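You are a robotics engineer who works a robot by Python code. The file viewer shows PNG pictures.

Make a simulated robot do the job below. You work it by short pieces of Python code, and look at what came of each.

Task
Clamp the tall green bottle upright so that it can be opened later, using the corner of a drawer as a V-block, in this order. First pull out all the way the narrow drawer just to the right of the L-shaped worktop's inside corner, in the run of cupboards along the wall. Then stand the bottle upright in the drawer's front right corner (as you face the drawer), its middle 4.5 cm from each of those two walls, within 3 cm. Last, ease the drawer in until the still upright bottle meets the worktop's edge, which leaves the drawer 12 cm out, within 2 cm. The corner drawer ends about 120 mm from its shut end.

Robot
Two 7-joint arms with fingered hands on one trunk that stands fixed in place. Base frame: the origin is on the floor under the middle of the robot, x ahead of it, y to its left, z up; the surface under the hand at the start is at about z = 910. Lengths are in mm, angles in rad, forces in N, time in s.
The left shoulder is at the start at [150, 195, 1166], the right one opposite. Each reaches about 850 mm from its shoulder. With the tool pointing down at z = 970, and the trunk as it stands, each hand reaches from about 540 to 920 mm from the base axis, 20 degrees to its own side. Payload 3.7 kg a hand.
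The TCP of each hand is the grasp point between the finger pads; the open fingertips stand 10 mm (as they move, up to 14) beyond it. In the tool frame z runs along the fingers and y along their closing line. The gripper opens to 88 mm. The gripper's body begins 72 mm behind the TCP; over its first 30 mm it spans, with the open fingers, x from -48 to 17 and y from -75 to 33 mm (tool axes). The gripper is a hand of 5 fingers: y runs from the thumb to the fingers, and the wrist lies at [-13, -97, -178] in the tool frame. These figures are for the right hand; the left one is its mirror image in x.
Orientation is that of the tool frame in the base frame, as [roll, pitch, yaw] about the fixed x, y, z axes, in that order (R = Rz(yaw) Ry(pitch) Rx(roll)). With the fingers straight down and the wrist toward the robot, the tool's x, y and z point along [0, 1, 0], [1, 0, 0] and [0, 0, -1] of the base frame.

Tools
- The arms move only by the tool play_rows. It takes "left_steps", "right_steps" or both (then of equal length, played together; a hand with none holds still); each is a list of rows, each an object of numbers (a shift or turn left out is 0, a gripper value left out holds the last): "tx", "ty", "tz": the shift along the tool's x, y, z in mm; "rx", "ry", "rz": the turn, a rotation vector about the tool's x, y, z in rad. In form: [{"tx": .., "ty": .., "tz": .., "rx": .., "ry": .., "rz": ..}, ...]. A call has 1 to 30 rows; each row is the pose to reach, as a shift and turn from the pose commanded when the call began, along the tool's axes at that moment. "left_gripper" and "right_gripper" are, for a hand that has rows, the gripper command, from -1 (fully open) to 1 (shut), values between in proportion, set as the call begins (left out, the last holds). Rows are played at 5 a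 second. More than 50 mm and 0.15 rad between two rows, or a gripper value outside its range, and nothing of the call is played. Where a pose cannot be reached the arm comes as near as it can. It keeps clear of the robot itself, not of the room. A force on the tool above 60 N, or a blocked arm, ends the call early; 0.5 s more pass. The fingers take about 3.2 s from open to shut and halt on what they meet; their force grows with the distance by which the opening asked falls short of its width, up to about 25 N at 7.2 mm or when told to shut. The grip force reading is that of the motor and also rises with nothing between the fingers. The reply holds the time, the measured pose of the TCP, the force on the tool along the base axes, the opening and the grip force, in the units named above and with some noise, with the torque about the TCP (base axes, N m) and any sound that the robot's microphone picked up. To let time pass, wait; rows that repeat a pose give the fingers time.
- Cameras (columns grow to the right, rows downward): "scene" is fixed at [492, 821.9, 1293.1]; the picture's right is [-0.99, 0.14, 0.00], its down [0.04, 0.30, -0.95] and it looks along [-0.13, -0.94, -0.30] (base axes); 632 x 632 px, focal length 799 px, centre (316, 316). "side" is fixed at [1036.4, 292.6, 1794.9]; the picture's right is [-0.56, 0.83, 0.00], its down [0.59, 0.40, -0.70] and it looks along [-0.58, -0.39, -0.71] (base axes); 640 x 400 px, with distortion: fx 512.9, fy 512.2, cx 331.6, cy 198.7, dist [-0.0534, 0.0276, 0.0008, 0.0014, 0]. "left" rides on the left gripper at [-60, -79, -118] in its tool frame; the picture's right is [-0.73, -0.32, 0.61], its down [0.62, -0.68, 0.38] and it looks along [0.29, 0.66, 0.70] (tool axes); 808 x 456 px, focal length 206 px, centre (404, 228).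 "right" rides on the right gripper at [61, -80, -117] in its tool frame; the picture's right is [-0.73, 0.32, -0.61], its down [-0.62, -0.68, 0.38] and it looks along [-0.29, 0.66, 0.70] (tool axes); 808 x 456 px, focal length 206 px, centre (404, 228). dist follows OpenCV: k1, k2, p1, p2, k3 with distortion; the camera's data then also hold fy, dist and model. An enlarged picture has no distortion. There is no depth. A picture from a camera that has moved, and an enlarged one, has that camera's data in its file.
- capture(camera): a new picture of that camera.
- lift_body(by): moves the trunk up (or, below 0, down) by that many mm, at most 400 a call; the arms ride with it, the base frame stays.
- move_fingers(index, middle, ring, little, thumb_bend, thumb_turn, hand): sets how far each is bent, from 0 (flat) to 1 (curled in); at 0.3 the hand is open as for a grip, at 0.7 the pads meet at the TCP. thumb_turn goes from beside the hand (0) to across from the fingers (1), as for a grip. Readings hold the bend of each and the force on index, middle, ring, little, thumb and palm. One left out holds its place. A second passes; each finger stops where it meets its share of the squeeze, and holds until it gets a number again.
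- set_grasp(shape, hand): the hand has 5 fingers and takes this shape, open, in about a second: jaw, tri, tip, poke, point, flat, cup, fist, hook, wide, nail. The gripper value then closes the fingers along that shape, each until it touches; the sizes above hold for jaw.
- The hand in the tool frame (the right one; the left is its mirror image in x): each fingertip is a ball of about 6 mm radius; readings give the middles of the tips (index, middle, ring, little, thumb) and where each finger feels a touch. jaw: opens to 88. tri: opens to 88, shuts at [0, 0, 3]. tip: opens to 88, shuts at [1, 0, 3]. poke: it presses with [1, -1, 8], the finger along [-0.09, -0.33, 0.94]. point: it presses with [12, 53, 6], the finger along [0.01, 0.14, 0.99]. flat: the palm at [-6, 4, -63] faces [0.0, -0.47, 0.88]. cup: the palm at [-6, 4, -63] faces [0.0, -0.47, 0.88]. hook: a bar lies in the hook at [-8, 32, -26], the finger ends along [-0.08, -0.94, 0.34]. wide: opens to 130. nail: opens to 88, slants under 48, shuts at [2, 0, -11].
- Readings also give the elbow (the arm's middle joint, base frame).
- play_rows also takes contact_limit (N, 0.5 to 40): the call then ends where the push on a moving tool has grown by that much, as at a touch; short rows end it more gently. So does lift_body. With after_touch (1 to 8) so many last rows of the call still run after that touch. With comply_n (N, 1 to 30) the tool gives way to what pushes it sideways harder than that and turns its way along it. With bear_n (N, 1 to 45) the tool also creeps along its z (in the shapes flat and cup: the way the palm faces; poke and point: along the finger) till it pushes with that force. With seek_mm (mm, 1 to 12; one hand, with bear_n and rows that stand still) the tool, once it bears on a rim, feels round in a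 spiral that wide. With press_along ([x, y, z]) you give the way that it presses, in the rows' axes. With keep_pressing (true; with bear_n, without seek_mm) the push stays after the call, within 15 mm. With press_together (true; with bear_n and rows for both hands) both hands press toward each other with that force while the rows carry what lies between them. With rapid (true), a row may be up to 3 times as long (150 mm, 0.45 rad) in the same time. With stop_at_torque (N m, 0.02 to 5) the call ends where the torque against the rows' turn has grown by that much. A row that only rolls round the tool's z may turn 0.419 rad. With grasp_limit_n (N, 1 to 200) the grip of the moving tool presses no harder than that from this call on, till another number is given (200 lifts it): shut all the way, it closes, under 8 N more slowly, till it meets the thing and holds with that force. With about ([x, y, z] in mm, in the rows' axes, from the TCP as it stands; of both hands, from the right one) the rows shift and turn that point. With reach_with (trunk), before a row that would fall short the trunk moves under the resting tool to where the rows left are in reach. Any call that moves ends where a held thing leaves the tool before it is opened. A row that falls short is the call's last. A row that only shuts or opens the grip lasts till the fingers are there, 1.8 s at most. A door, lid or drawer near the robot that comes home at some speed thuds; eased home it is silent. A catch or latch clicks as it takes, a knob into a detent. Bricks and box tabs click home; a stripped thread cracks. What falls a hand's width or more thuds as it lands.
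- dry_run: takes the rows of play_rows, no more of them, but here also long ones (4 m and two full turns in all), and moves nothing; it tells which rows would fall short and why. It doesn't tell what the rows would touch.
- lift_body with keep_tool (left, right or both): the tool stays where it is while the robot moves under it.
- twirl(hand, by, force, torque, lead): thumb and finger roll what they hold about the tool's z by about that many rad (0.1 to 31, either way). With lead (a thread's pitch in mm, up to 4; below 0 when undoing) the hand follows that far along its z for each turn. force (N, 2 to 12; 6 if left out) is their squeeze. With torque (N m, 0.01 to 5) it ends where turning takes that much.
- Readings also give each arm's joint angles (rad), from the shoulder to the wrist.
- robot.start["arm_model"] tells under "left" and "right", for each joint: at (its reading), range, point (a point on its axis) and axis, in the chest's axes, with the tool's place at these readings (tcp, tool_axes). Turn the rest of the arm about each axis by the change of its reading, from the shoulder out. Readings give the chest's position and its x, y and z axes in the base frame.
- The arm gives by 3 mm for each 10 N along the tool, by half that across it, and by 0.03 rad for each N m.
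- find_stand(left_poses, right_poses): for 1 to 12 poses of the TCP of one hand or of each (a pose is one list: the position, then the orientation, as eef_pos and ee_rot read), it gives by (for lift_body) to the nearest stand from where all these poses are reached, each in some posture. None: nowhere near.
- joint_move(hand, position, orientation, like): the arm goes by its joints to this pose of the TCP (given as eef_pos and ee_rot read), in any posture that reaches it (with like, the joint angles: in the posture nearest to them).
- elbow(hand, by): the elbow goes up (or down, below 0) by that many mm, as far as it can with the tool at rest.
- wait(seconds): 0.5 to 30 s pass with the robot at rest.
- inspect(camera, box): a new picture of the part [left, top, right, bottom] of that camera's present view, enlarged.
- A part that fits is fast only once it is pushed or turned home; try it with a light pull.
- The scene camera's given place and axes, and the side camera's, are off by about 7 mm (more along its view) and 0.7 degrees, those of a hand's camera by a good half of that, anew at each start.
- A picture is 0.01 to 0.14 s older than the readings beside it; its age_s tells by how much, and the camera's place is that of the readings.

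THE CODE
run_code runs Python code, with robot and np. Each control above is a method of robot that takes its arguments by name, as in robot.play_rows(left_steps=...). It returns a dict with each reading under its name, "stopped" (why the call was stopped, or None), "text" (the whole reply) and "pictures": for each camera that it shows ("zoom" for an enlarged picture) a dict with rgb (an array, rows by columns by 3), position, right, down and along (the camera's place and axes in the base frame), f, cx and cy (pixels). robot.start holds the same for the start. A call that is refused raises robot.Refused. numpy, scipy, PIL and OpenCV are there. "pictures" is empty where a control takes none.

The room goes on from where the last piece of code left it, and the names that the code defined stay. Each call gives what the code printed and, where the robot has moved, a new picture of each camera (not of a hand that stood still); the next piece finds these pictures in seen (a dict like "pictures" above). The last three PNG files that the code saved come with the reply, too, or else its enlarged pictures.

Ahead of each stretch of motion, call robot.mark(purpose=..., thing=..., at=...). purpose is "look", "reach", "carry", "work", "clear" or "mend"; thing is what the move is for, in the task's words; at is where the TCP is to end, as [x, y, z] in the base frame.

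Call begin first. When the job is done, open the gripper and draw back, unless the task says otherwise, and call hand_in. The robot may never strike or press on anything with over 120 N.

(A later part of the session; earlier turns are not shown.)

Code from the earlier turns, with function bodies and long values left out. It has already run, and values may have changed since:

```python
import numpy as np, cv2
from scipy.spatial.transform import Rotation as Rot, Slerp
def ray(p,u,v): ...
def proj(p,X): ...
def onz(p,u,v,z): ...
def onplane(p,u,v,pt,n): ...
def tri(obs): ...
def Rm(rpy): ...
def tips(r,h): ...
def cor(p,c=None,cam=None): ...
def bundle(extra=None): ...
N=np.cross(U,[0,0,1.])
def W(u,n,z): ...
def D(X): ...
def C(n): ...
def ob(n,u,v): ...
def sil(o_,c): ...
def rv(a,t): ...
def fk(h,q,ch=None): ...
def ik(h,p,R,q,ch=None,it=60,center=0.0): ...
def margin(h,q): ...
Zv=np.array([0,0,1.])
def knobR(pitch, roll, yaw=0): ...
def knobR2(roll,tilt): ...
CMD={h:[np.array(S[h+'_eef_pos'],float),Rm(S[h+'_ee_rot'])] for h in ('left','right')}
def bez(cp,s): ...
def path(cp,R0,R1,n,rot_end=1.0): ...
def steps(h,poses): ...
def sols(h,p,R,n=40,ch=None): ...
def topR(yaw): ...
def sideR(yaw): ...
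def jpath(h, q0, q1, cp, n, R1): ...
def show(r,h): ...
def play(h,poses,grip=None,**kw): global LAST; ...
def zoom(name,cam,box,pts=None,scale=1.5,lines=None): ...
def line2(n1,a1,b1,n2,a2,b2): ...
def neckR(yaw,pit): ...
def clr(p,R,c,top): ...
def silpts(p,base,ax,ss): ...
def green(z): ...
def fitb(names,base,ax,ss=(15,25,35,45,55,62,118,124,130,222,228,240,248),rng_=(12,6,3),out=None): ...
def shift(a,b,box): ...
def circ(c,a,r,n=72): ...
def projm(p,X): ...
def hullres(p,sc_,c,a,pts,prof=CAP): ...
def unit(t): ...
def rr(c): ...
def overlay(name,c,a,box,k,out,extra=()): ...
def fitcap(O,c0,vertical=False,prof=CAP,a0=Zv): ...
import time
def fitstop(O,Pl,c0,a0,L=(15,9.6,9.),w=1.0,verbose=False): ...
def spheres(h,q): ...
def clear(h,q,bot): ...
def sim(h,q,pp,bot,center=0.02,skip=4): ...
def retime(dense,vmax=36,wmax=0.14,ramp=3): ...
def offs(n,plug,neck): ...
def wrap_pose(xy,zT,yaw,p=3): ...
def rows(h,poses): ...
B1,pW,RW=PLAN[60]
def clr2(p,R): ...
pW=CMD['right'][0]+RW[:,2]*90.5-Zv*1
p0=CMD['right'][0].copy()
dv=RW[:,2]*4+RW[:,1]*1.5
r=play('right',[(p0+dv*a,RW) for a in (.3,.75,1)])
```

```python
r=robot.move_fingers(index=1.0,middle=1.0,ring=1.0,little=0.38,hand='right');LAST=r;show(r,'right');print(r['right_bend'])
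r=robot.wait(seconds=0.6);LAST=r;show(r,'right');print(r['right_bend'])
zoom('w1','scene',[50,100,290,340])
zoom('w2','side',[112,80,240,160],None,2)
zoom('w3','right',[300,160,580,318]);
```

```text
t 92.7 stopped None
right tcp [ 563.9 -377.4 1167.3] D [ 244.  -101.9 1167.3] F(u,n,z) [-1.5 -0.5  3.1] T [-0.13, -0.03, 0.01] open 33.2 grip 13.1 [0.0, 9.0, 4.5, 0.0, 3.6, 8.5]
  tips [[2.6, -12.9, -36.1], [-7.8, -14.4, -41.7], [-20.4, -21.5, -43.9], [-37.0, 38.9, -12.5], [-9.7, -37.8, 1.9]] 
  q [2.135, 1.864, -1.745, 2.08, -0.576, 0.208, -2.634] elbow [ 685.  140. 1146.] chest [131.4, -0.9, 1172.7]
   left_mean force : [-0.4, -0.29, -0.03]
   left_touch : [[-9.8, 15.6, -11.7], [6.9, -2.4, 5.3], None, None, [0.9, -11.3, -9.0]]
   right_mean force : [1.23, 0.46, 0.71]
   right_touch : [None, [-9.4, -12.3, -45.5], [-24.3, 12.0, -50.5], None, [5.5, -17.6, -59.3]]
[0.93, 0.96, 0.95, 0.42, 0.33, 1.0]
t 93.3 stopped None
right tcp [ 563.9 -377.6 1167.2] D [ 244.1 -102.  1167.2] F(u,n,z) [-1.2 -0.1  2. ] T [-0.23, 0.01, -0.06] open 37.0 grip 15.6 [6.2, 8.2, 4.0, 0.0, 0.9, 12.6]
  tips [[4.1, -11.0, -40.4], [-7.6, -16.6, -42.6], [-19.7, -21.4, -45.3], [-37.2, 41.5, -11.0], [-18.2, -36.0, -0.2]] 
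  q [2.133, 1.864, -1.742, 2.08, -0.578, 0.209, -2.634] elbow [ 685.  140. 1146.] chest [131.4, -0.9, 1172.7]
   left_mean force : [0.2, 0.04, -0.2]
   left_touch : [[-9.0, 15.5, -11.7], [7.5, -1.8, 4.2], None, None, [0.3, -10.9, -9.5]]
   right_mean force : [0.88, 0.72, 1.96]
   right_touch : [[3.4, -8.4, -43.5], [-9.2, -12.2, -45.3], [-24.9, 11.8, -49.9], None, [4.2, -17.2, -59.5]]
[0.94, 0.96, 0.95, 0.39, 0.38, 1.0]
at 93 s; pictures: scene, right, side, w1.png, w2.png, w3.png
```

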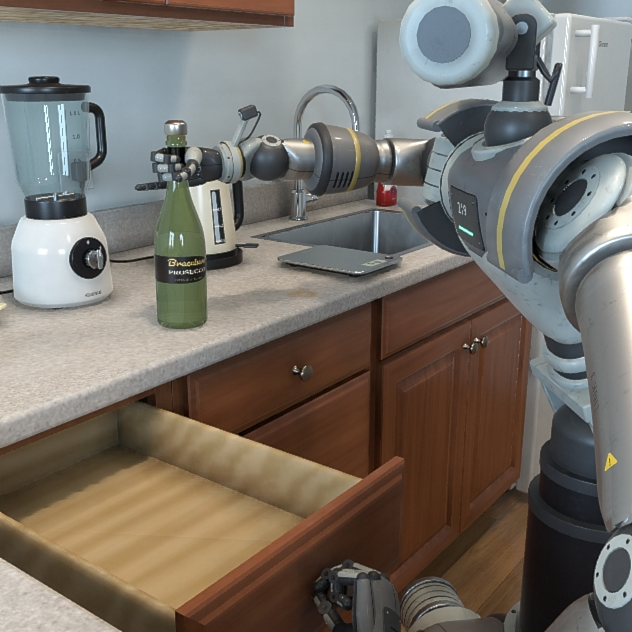

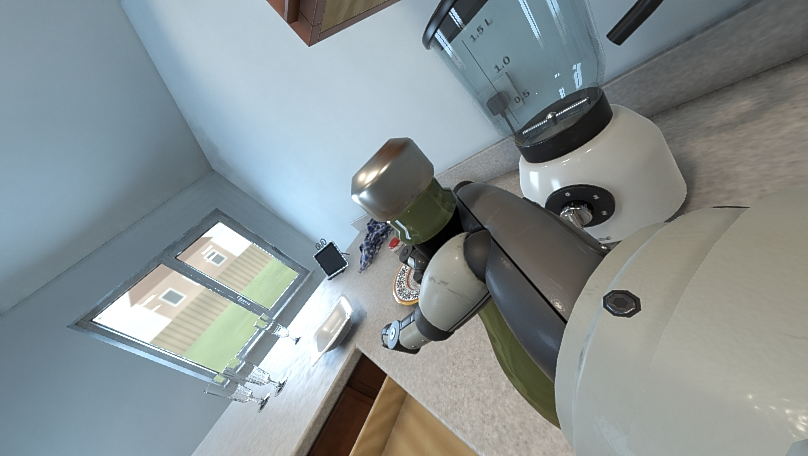

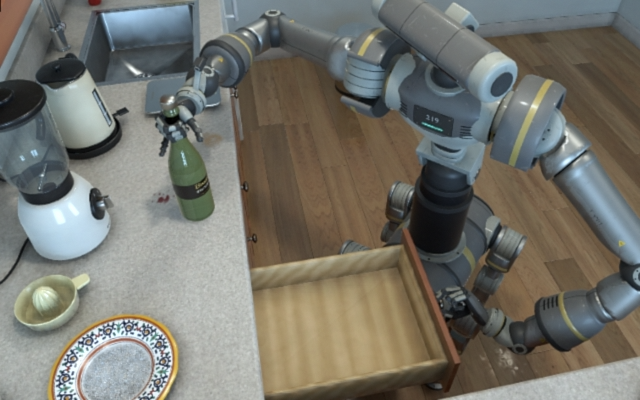

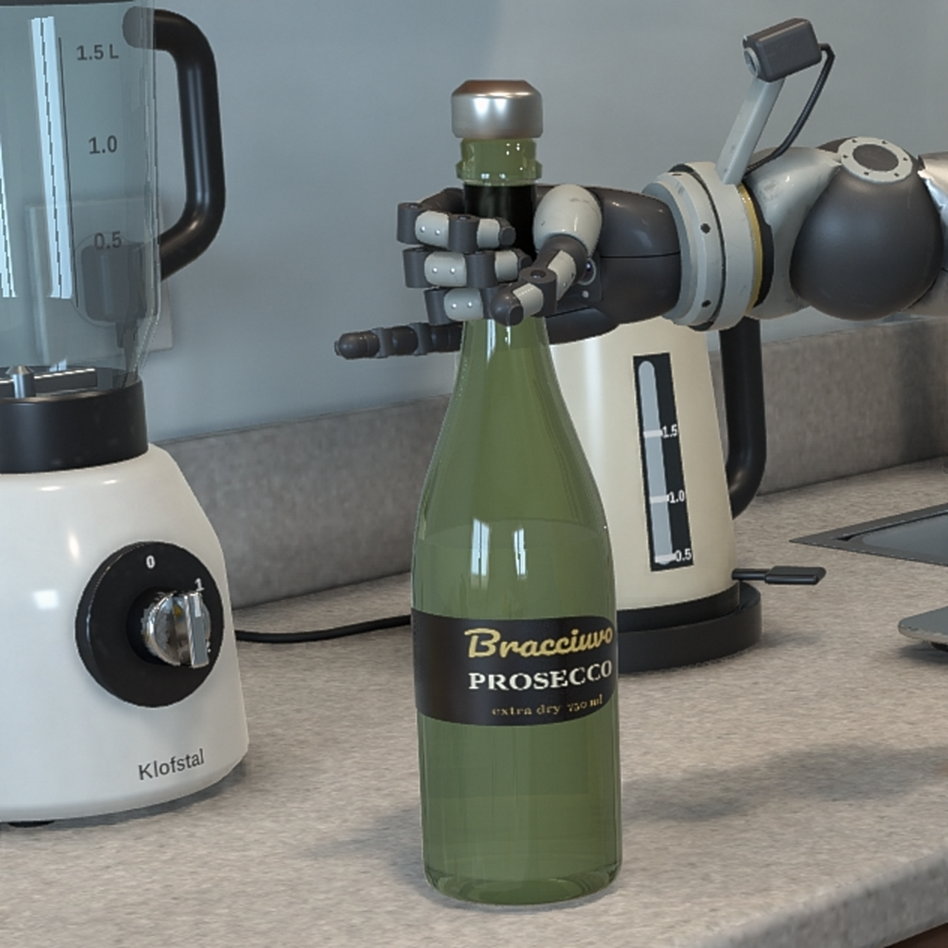

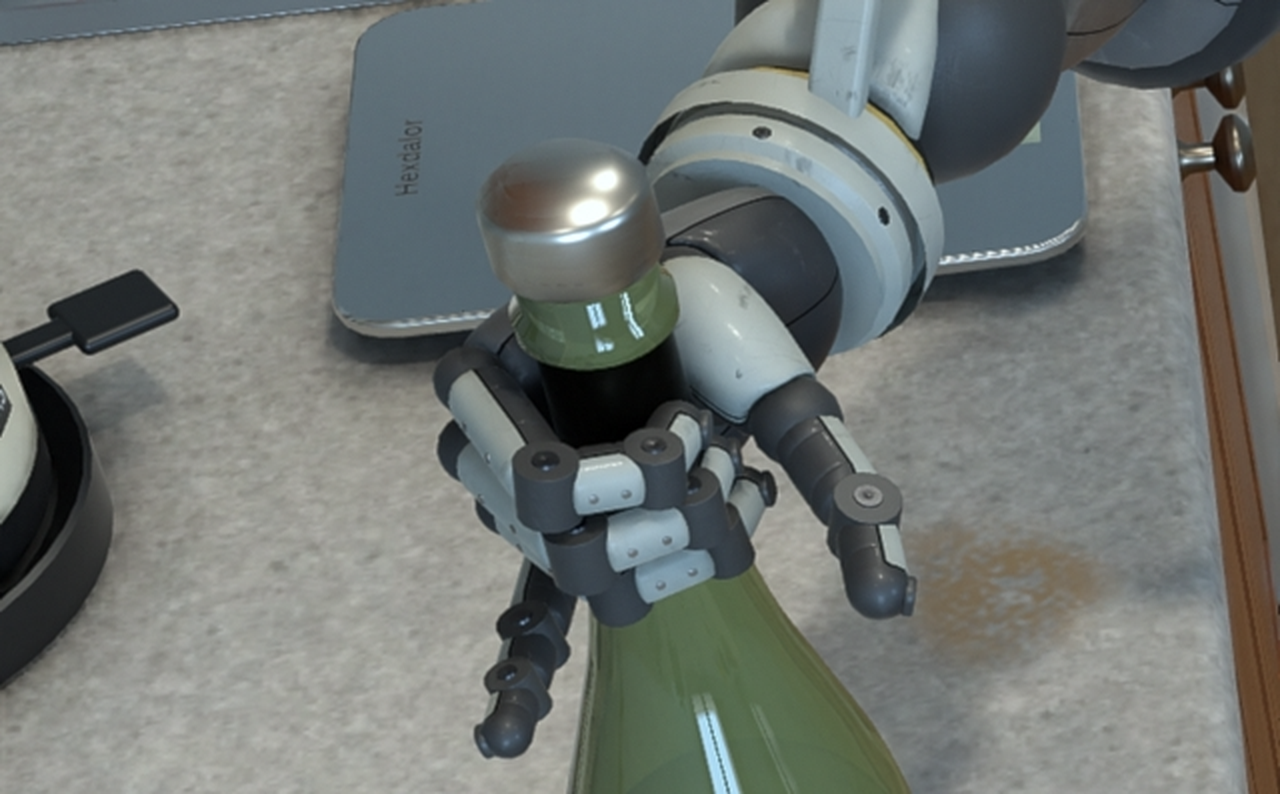

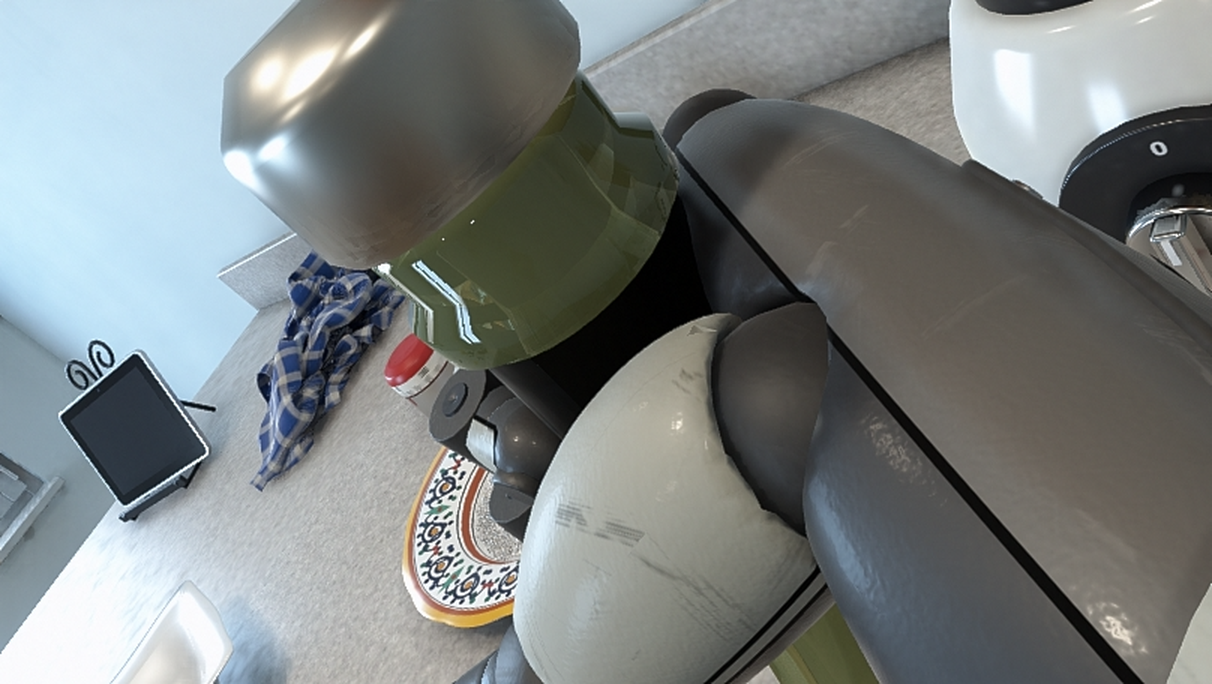

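```python
r=robot.move_fingers(thumb_bend=0.8,thumb_turn=0.97,index=1.0,middle=1.0,ring=1.0,hand='right');LAST=r;show(r,'right');print(r['right_bend'])
time.sleep(0.6)
zoom('w1','scene',[50,100,290,340])
zoom('w2','side',[112,80,240,160],None,2)
zoom('w3','right',[300,130,580,288]);
```

```text
t 94.3 stopped None
right tcp [ 563.8 -377.9 1166.8] D [ 244.4 -102.2 1166.8] F(u,n,z) [ 0.4 -0.2  0.3] T [-0.26, 0.12, 0.1] open 32.9 grip 20.0 [8.3, 5.8, 7.0, 2.3, 0.1, 17.0]
  tips [[3.2, -8.5, -40.5], [-6.6, -8.1, -38.5], [-18.5, -13.9, -41.1], [-37.2, 41.5, -11.0], [2.3, -30.0, 2.5]] 
  q [2.133, 1.864, -1.74, 2.077, -0.578, 0.216, -2.634] elbow [ 685.  140. 1146.] chest [131.5, -1.0, 1172.6]
   left_mean force : [0.03, -0.24, 0.0]
   left_touch : [[-8.5, 16.3, -12.0], [6.4, -2.3, 5.4], None, None, [0.3, -11.0, -8.8]]
   right_mean force : [0.84, 0.44, 1.29]
   right_touch : [[3.6, -7.8, -42.7], [-6.8, -6.7, -40.8], [-18.8, -10.9, -43.3], [-40.4, 14.7, -56.5], None]
[0.94, 0.93, 0.93, 0.39, 0.41, 1.0]
at 94 s; pictures: scene, right, side, w1.png, w2.png, w3.png
```

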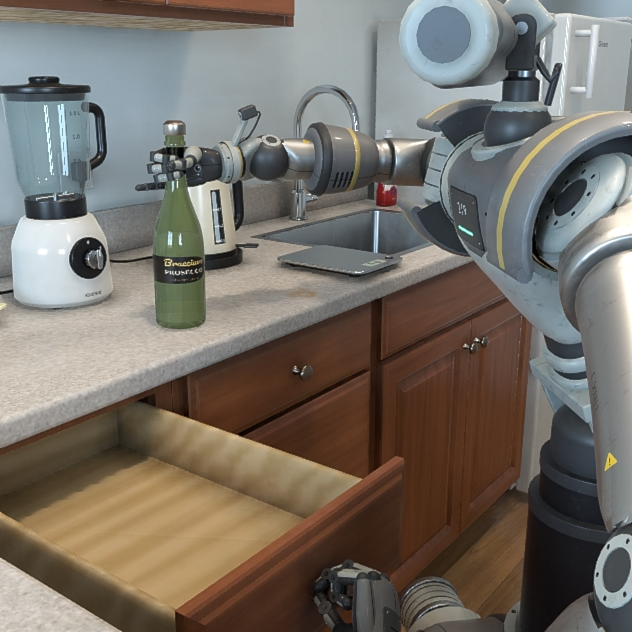

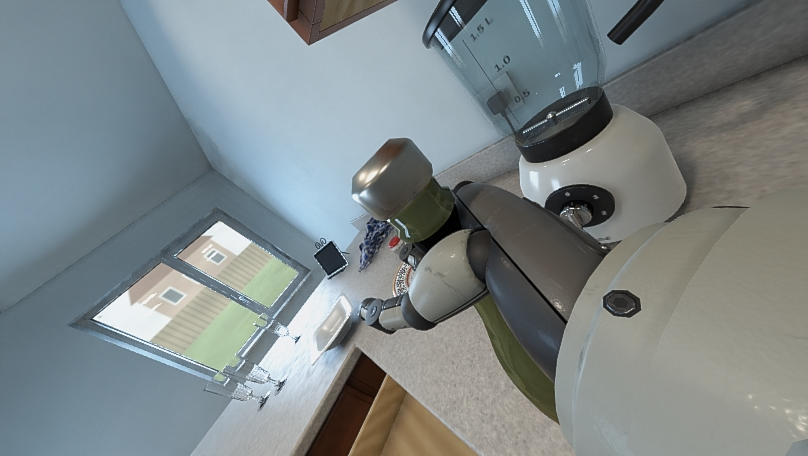

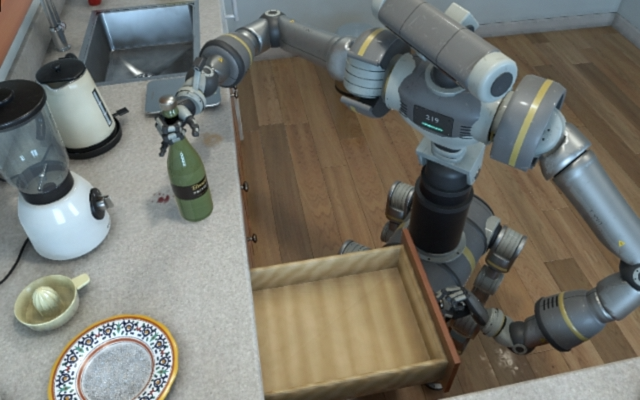

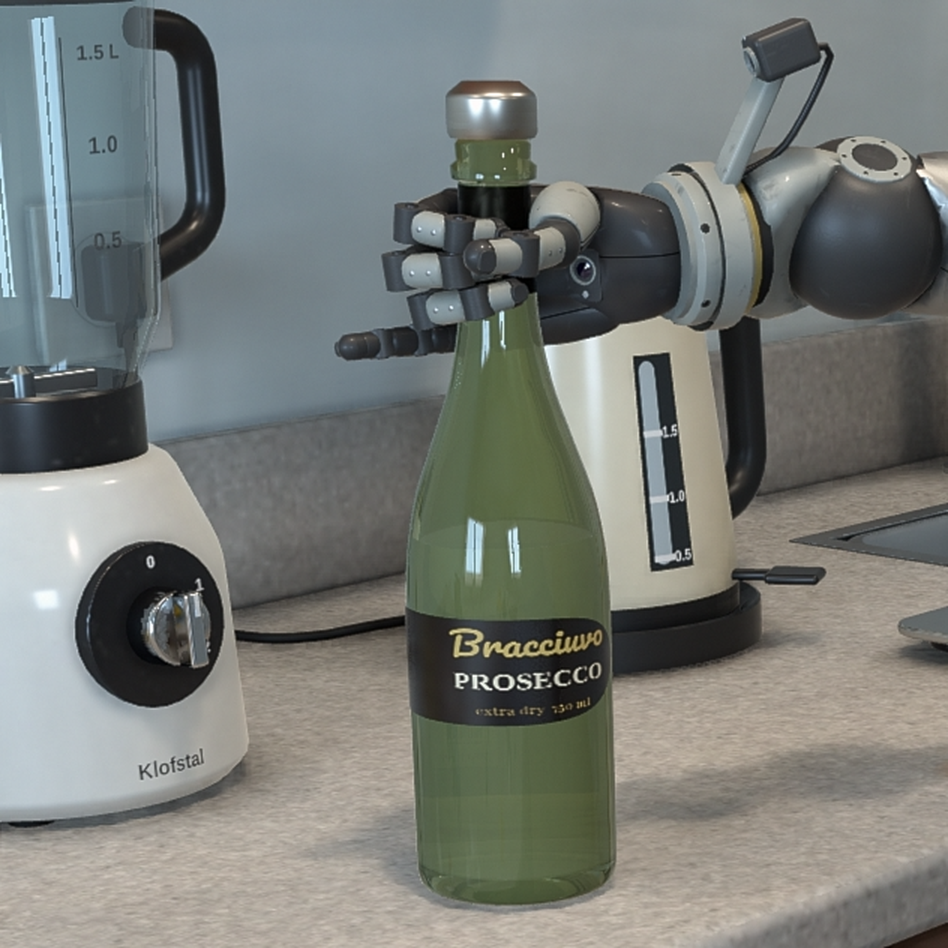

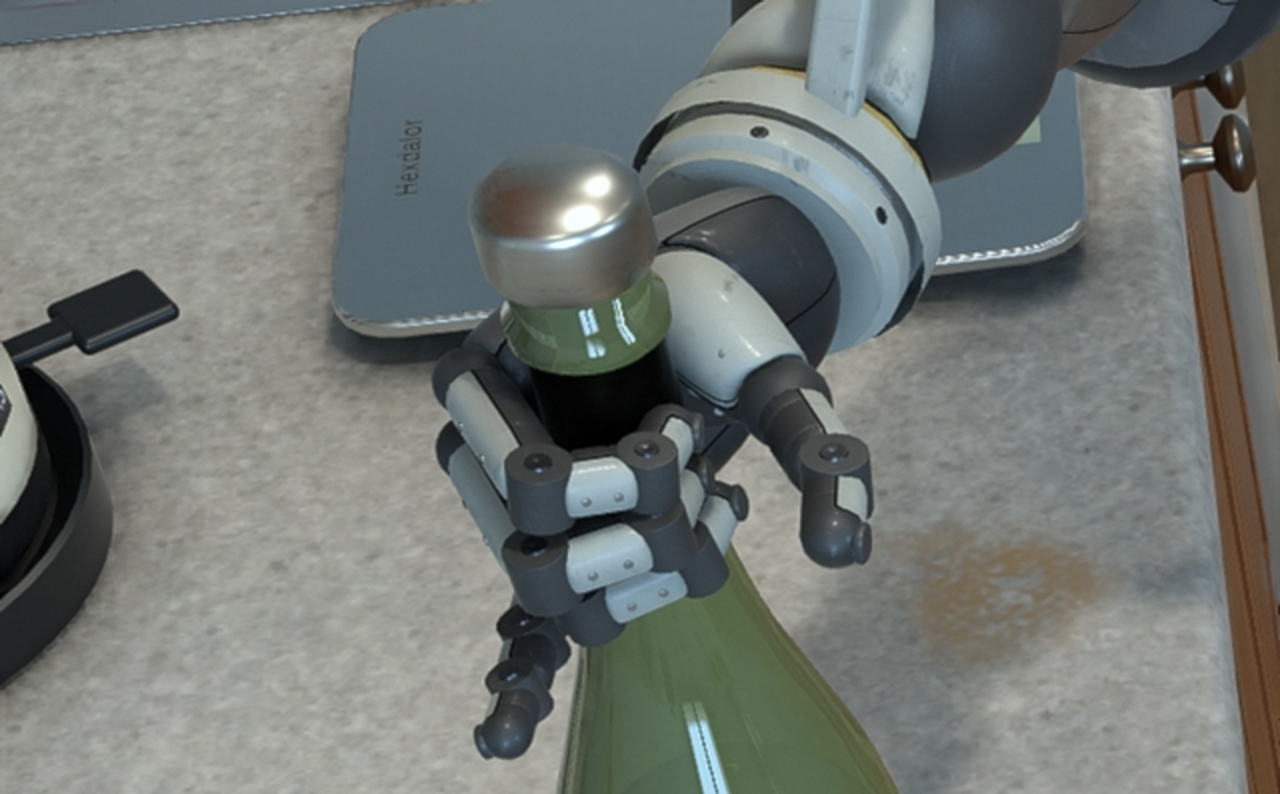

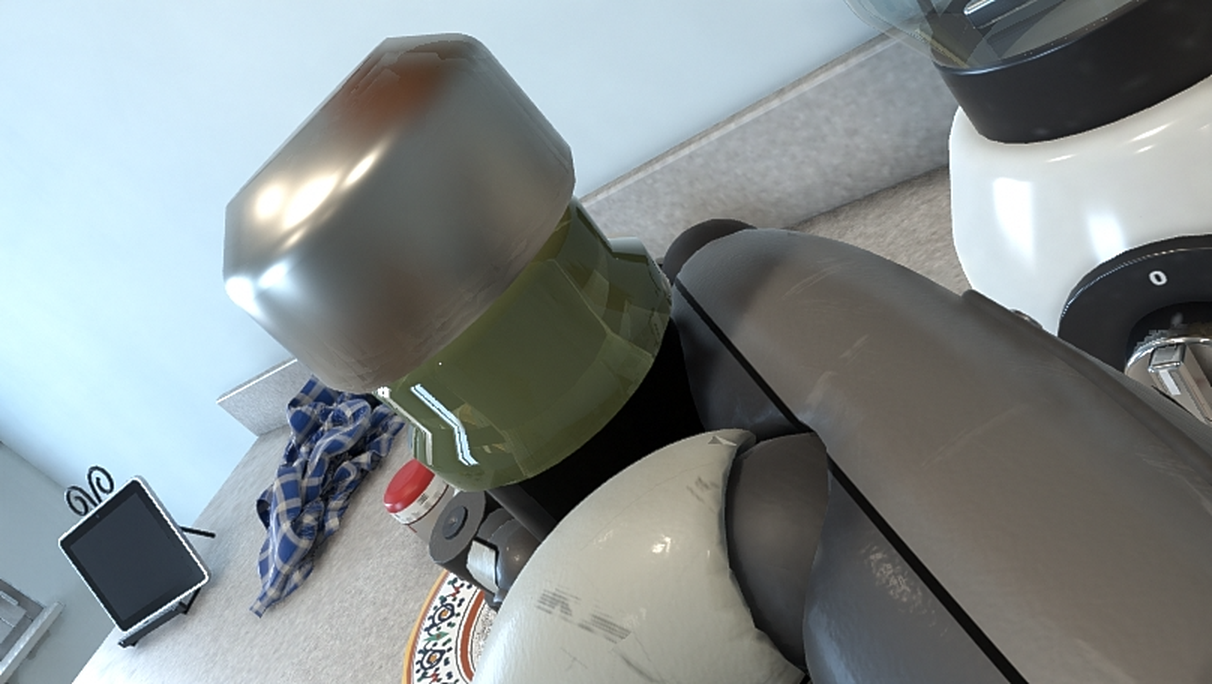

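```python
pQ,RQ=wrap_pose(W(100.5,302,0)[:2],1167-156,160)
robot.mark(purpose='carry',thing='tall green bottle',at=[float(x) for x in pQ])
p0,R0=CMD['right'];pG0=p0.copy()
r=play('right',path([p0,p0+Zv*13],R0,R0,6))
zoom('x3','right',[300,130,580,288]);
r=robot.wait(seconds=1.5);LAST=r;show(r,'right');print(r['right_bend'])
zoom('x4','right',[300,130,580,288]);
zoom('x1','scene',[50,100,290,340]);
```

```text
t 96.6 stopped None
right tcp [ 564.2 -378.5 1180.2] D [ 244.5 -102.9 1180.2] F(u,n,z) [ -0.1   0.1 -12. ] T [0.48, -0.25, 0.04] open 33.0 grip 18.7 [7.6, 5.0, 6.4, 2.1, 0.0, 15.5]
  tips [[3.2, -8.5, -40.5], [-6.6, -8.1, -38.5], [-18.5, -13.9, -41.1], [-36.5, 39.4, -12.2], [2.3, -30.0, 2.5]] 
  q [2.075, 1.861, -1.656, 2.084, -0.604, 0.213, -2.566] elbow [ 682.  135. 1153.] chest [132.1, -0.7, 1173.0]
   left_touch : [[-9.6, 15.4, -12.7], [7.8, -2.0, 4.1], None, None, [0.0, -10.8, -9.0]]
   right_touch : [[3.5, -6.5, -42.5], [-8.3, -5.6, -41.4], [-20.7, -10.5, -43.0], [-41.1, 15.3, -57.9], None]
   right joints allow a turn about the tool's z of : [6.283, -0.175]
t 98.1 stopped None
right tcp [ 563.7 -378.5 1180.7] D [ 244.9 -102.5 1180.7] F(u,n,z) [ -0.2   0.5 -12.1] T [0.44, -0.26, 0.02] open 33.0 grip 18.2 [7.6, 5.0, 6.4, 2.1, 0.0, 15.3]
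  tips [[3.2, -8.5, -40.5], [-6.6, -8.1, -38.5], [-18.5, -13.9, -41.1], [-36.5, 39.4, -12.2], [2.3, -30.0, 2.5]] 
  q [2.077, 1.862, -1.66, 2.082, -0.602, 0.215, -2.569] elbow [ 683.  138. 1149.] chest [132.1, -0.7, 1173.0]
   left_mean force : [-1.56, 0.71, 0.12]
   left_touch : [[-8.7, 15.7, -11.6], [7.7, -2.1, 5.3], None, None, [0.1, -10.9, -9.7]]
   right_mean force : [0.12, -0.02, -11.85]
   right_touch : [[3.6, -7.3, -43.5], [-7.5, -5.4, -41.0], [-20.3, -11.5, -42.4], [-41.0, 15.6, -57.8], None]
[0.94, 0.92, 0.92, 0.39, 0.42, 1.0]
at 98 s; pictures: scene, right, side, x3.png, x4.png, x1.png
```

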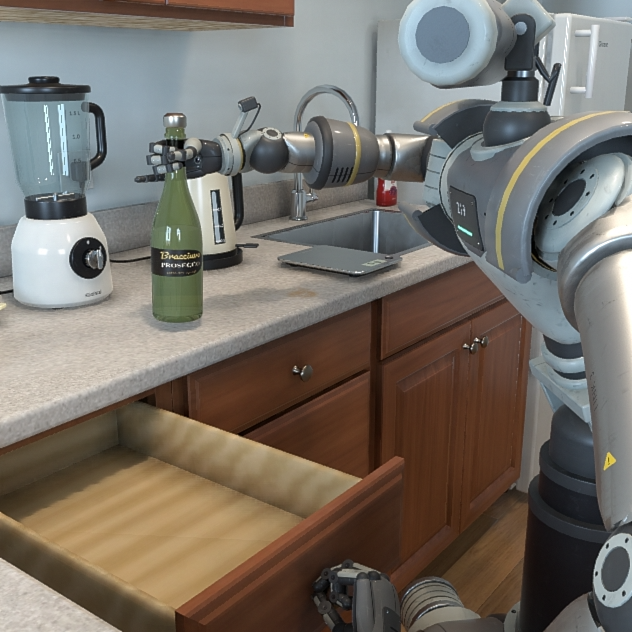

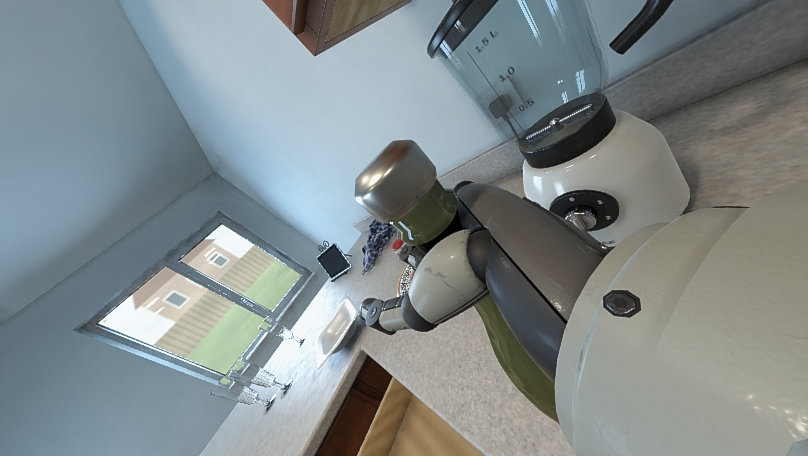

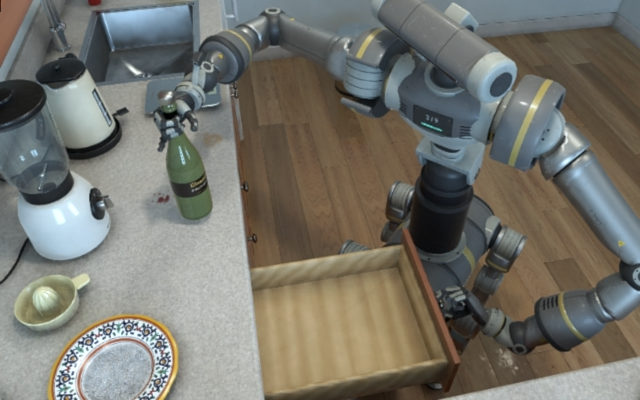

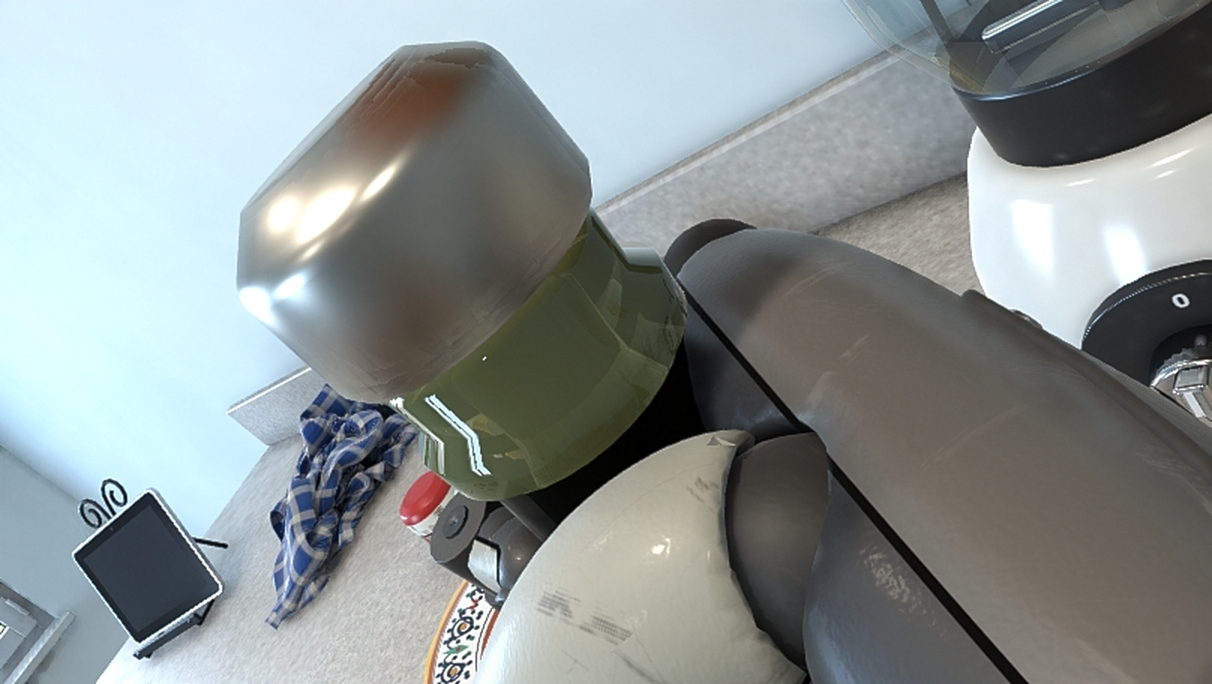

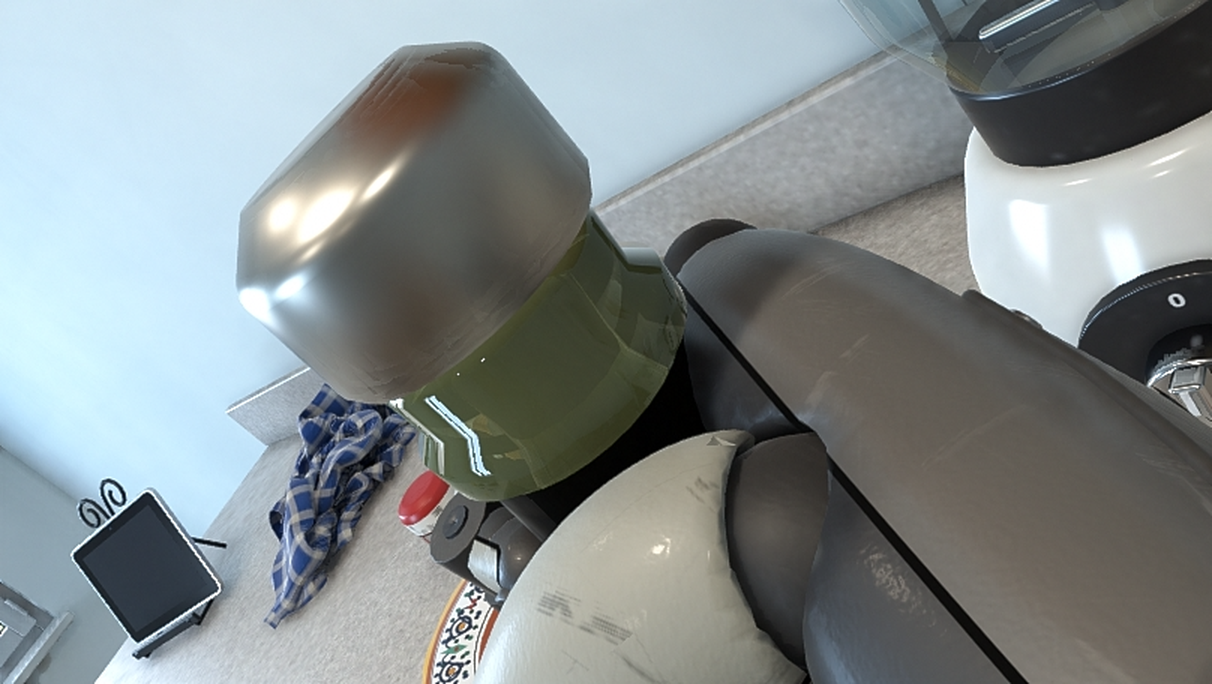

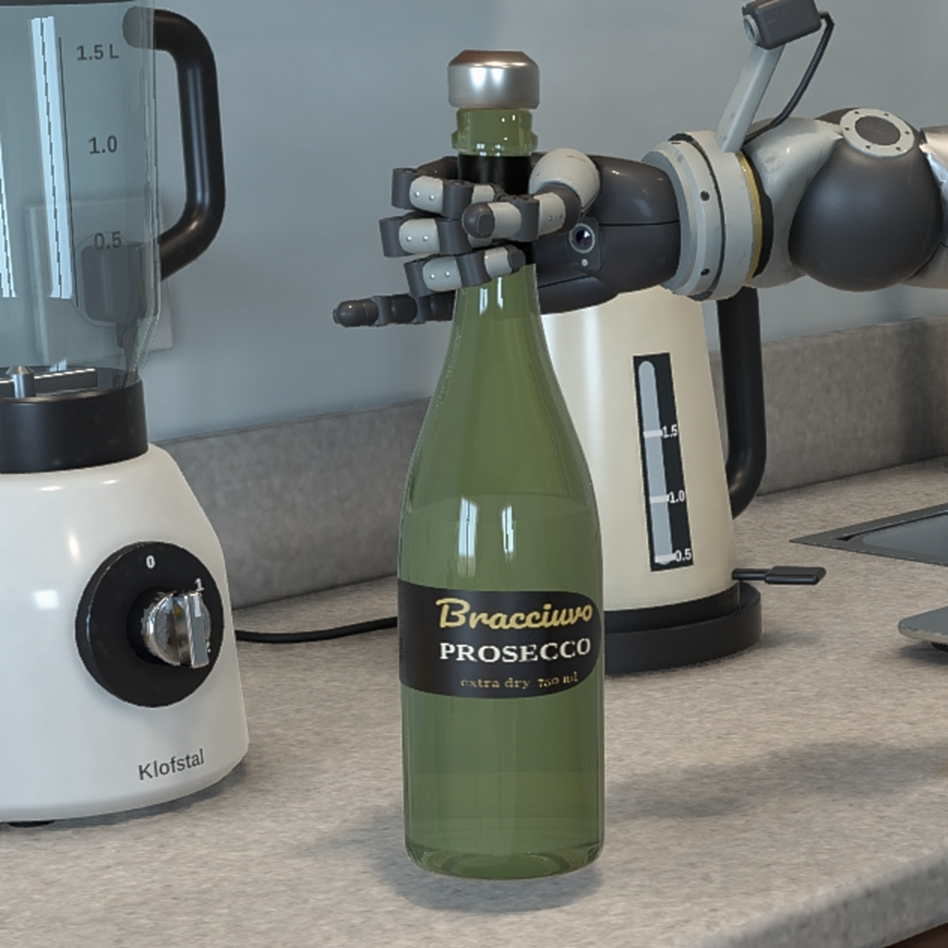

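```python
zoom('x1','scene',[50,100,290,340]);zoom('x2','side',[60,80,316,240])
ztop=sil(ob('x1',493,50),[537,-427])[1];print(ztop)
bb,aa=fitb(['x2','x1'],np.array([542,-423,ztop-315]),Zv,ss=(15,25,35,45,55,62,118,124,130,170,185,200,208),rng_=(8,4,2),out='fit.png')
p0,R0=CMD['right'];qR=np.array(LAST['right_joint angles'])
bT=R0.T@(bb-p0);aT=R0.T@aa;print('in commanded tool',bT,aT)
Rv=Rot.from_rotvec(np.cross(aa,Zv)).as_matrix()@R0
def carry(dy,end,n=28):
    R1_=rv(Zv,np.radians(dy))@Rv
    base=path([bb,bb+Zv*30+N*50,W(150,200,990),W(85,287,960),W(88,290,860),end],R0,R1_,n,0.82)
    return [(b-R@bT,R) for b,R in base],base,R1_
for dy in (95,102,110):
    car,base,RQ=carry(dy,W(90,292,783));pQ=W(100.5,302,757)-RQ@bT
    q2,*rest=sim('right',qR,car+[(pQ,RQ)],np.array([2000,0,0]),skip=0)
    print(dy,steps('right',car),q2.round(2),rest,D(fk('right',q2)[2][3]).round(),pQ.round())
    print(robot.dry_run(right_steps=rows('right',car+[(pQ,RQ),(pQ-RQ[:,2]*100,RQ)]))['text'])
print([D(b).round() for b,R in base[::2]])
```

```text
1240.4482018255176
fit base [ 546.305 -415.578  925.448] D [ 283.4 -116.3  925.4] tilt u,n deg [3.01 0.02] med res 0.5 52
in commanded tool [-255.99     3.559  -27.821] [ 0.995 -0.015 -0.101]
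95 (np.float64(31.61207306178227), 0.11338971422482727) [ 1.17  0.82 -1.25  2.21 -0.76  0.79 -2.98] [np.float64(0.008), 1649, 46, np.float64(0.0)] [ 431.   28. 1005.] [ 330.   32. 1009.]
every row is in reach
right fingertips at the last pose, as now bent (base frame): [[452.0, -34.0, 1027.0], [452.0, -33.0, 1016.0], [453.0, -41.0, 1004.0], [451.0, 19.0, 983.0], [405.0, -36.0, 1021.0]]
102 (np.float64(31.209116085559987), 0.12173655707415723) [ 1.17  0.76 -1.21  2.15 -0.74  0.95 -2.98] [np.float64(0.021), 1633, 41, np.float64(0.0)] [416.  31. 996.] [ 328.   26. 1009.]
every row is in reach
right fingertips at the last pose, as now bent (base frame): [[457.0, -25.0, 1027.0], [456.0, -24.0, 1016.0], [459.0, -31.0, 1004.0], [449.0, 28.0, 983.0], [410.0, -32.0, 1021.0]]
110 (np.float64(30.748248577135364), 0.13127637906770773) [ 1.16  0.7  -1.18  2.08 -0.73  1.11 -2.99] [np.float64(0.031), 1617, 37, np.float64(0.0)] [396.  37. 988.] [ 326.   19. 1009.]
every row is in reach
right fingertips at the last pose, as now bent (base frame): [[461.0, -14.0, 1027.0], [460.0, -13.0, 1016.0], [463.0, -20.0, 1004.0], [446.0, 38.0, 983.0], [416.0, -27.0, 1021.0]]
[array([ 283., -115.,  926.]), array([ 281., -102.,  932.]), array([273., -77., 939.]), array([259., -41., 947.]), array([239.,   4., 954.]), array([215.,  55., 958.]), array([187., 110., 959.]), array([158., 166., 953.]), array([129., 218., 937.]), array([105., 260., 907.]), array([ 93., 282., 865.]), array([ 90., 290., 826.]), array([ 90., 292., 799.]), array([ 90., 292., 785.])]
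at 98 s; pictures: scene, side, x1.png, x2.png, fit.png
```

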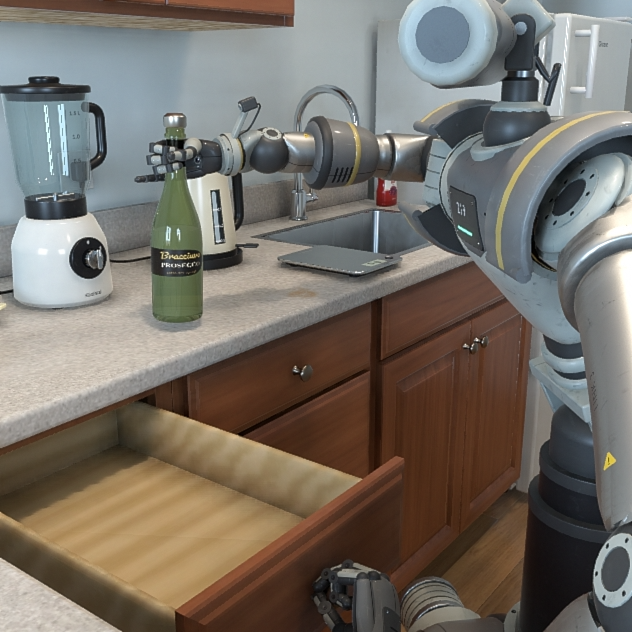

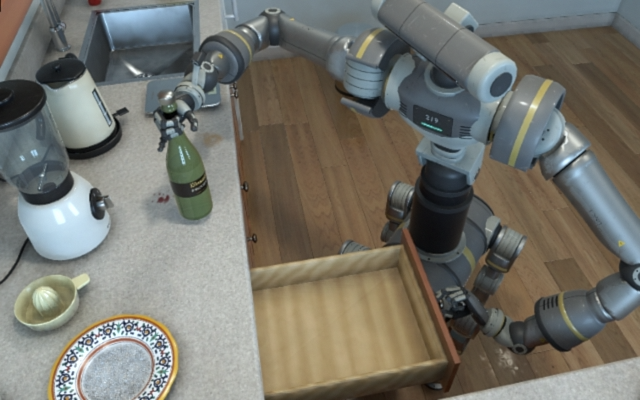

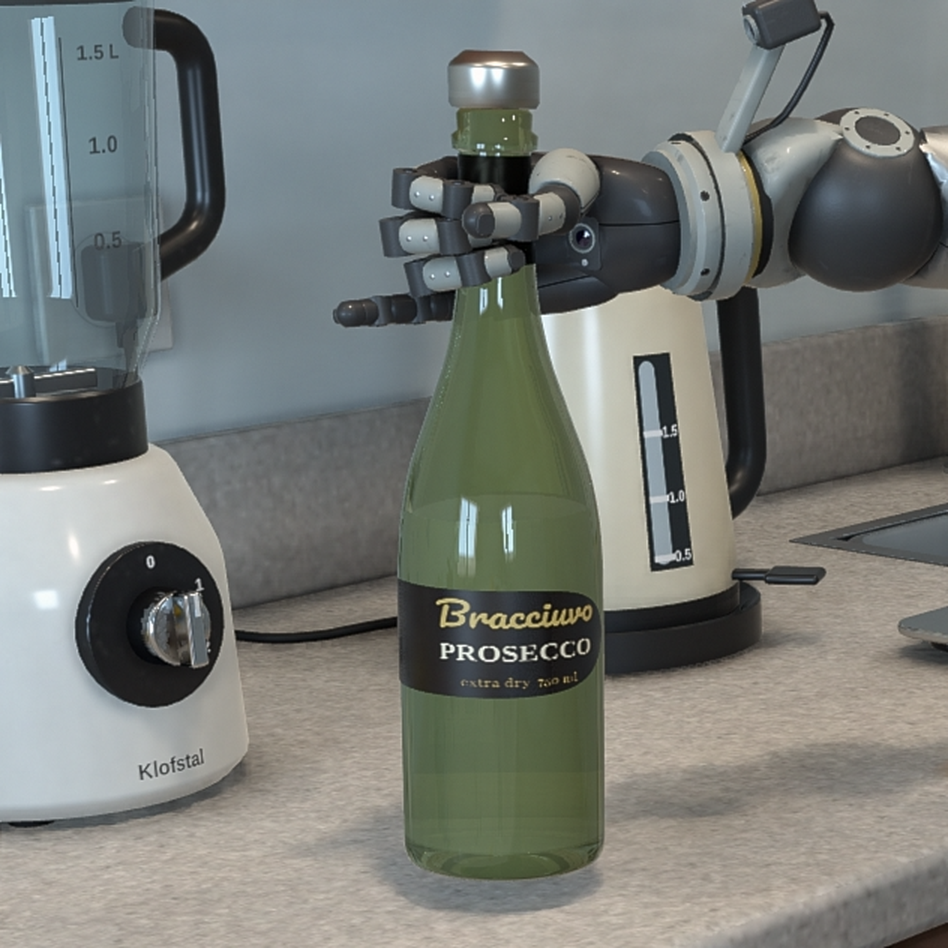

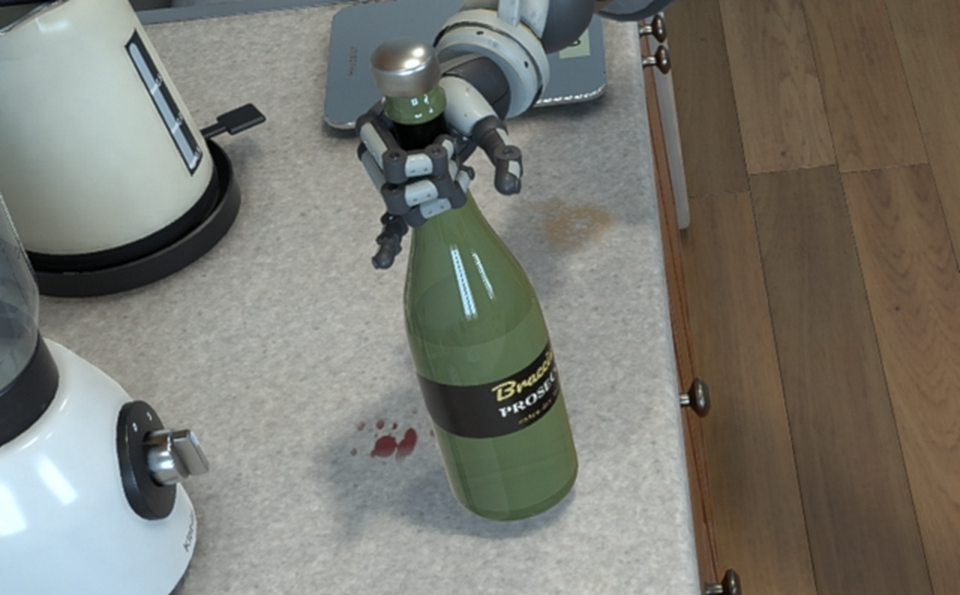

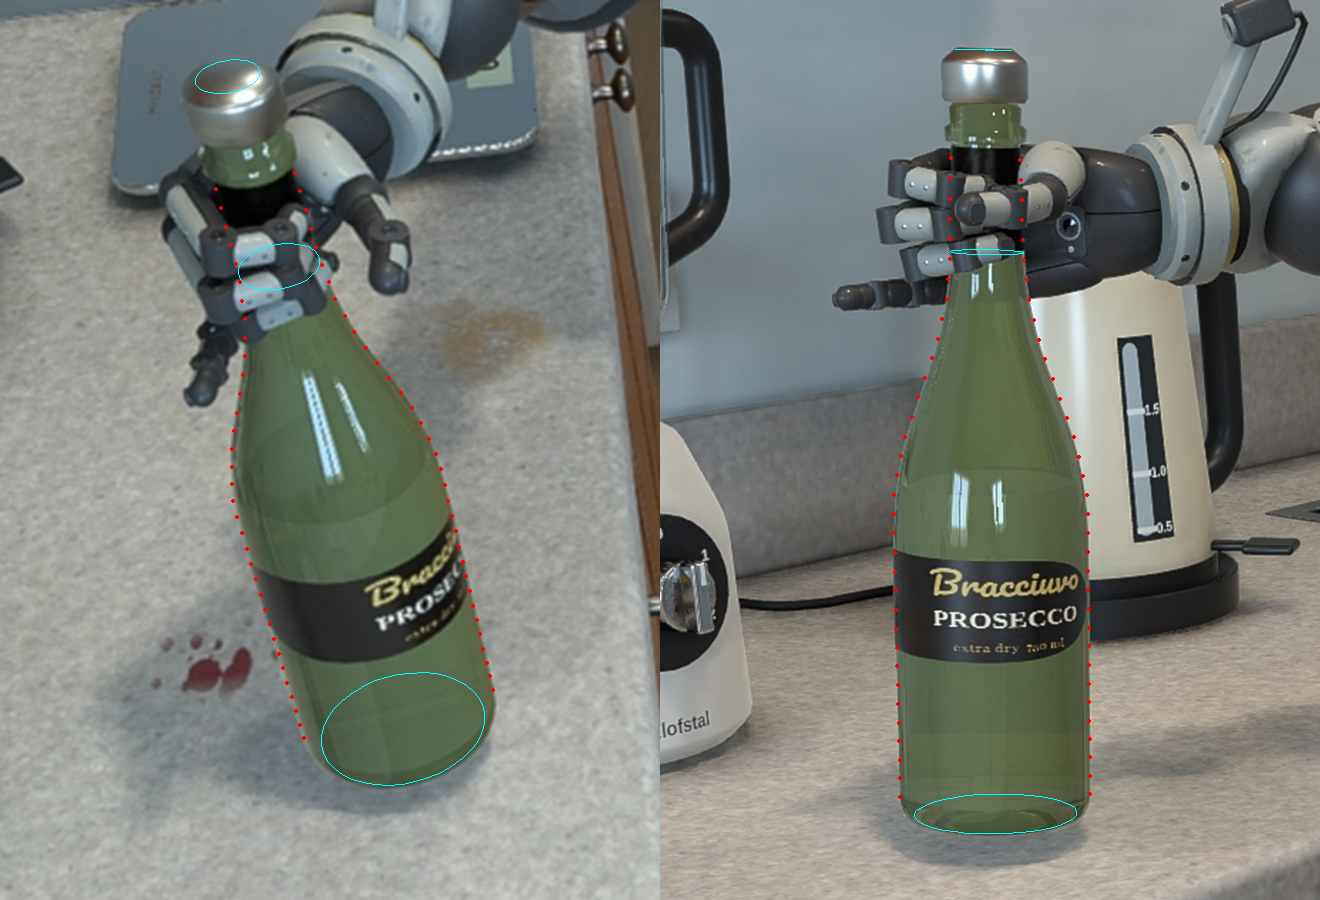

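```python
car,base,RQ=carry(98,W(90,292,783),n=29);pQ=W(100.5,302,758)-RQ@bT
robot.mark(purpose='carry',thing='tall green bottle',at=[float(x) for x in pQ])
r=play('right',car)
print(np.degrees(Rot.from_matrix(Rm(r['right_ee_rot'])@RQ.T).as_rotvec()),CMD['right'][0])
c1=proj(C('scene0'),W(90,292,940));c2=proj(C('side0'),W(90,292,940));print(c1,c2)
bx1=[int(c1[0]-165),int(c1[1]-165),int(c1[0]+165),int(c1[1]+165)];bx2=[int(c2[0]-128),int(c2[1]-75),int(c2[0]+128),int(c2[1]+85)]
zoom('y1','scene',bx1);zoom('y2','side',bx2,None,2);
```

```text
t 104.7 stopped None
right tcp [ 342.9   30.8 1036.1] D [ 110.3  342.6 1036.1] F(u,n,z) [  0.3  -0.1 -12. ] T [0.23, 0.57, 0.0] open 33.0 grip 17.3 [7.0, 4.5, 5.9, 1.7, 0.1, 15.0]
  tips [[3.2, -8.5, -40.5], [-6.6, -8.1, -38.5], [-18.5, -13.9, -41.1], [-36.5, 39.4, -12.2], [2.0, -30.7, 3.1]] 
  q [1.295, 0.799, -1.278, 2.175, -0.654, 0.84, -2.978] elbow [ 409.   15. 1024.] chest [132.1, -0.2, 1172.8]
   left_touch : [[-8.5, 16.5, -12.0], [7.7, -2.7, 4.9], None, None, [0.0, -11.9, -9.0]]
   right_touch : [[3.6, -6.8, -43.1], [-8.1, -6.1, -41.0], [-20.4, -11.1, -42.4], [-40.7, 14.6, -58.4], None]
   right joints allow a turn about the tool's z of : [6.283, -0.698]
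[-0.133 -0.006 -0.106] [ 343.465   29.681 1034.883]
[306.686 407.65 ] [387.887 241.379]
at 105 s; pictures: scene, right, side, y1.png, y2.png
```

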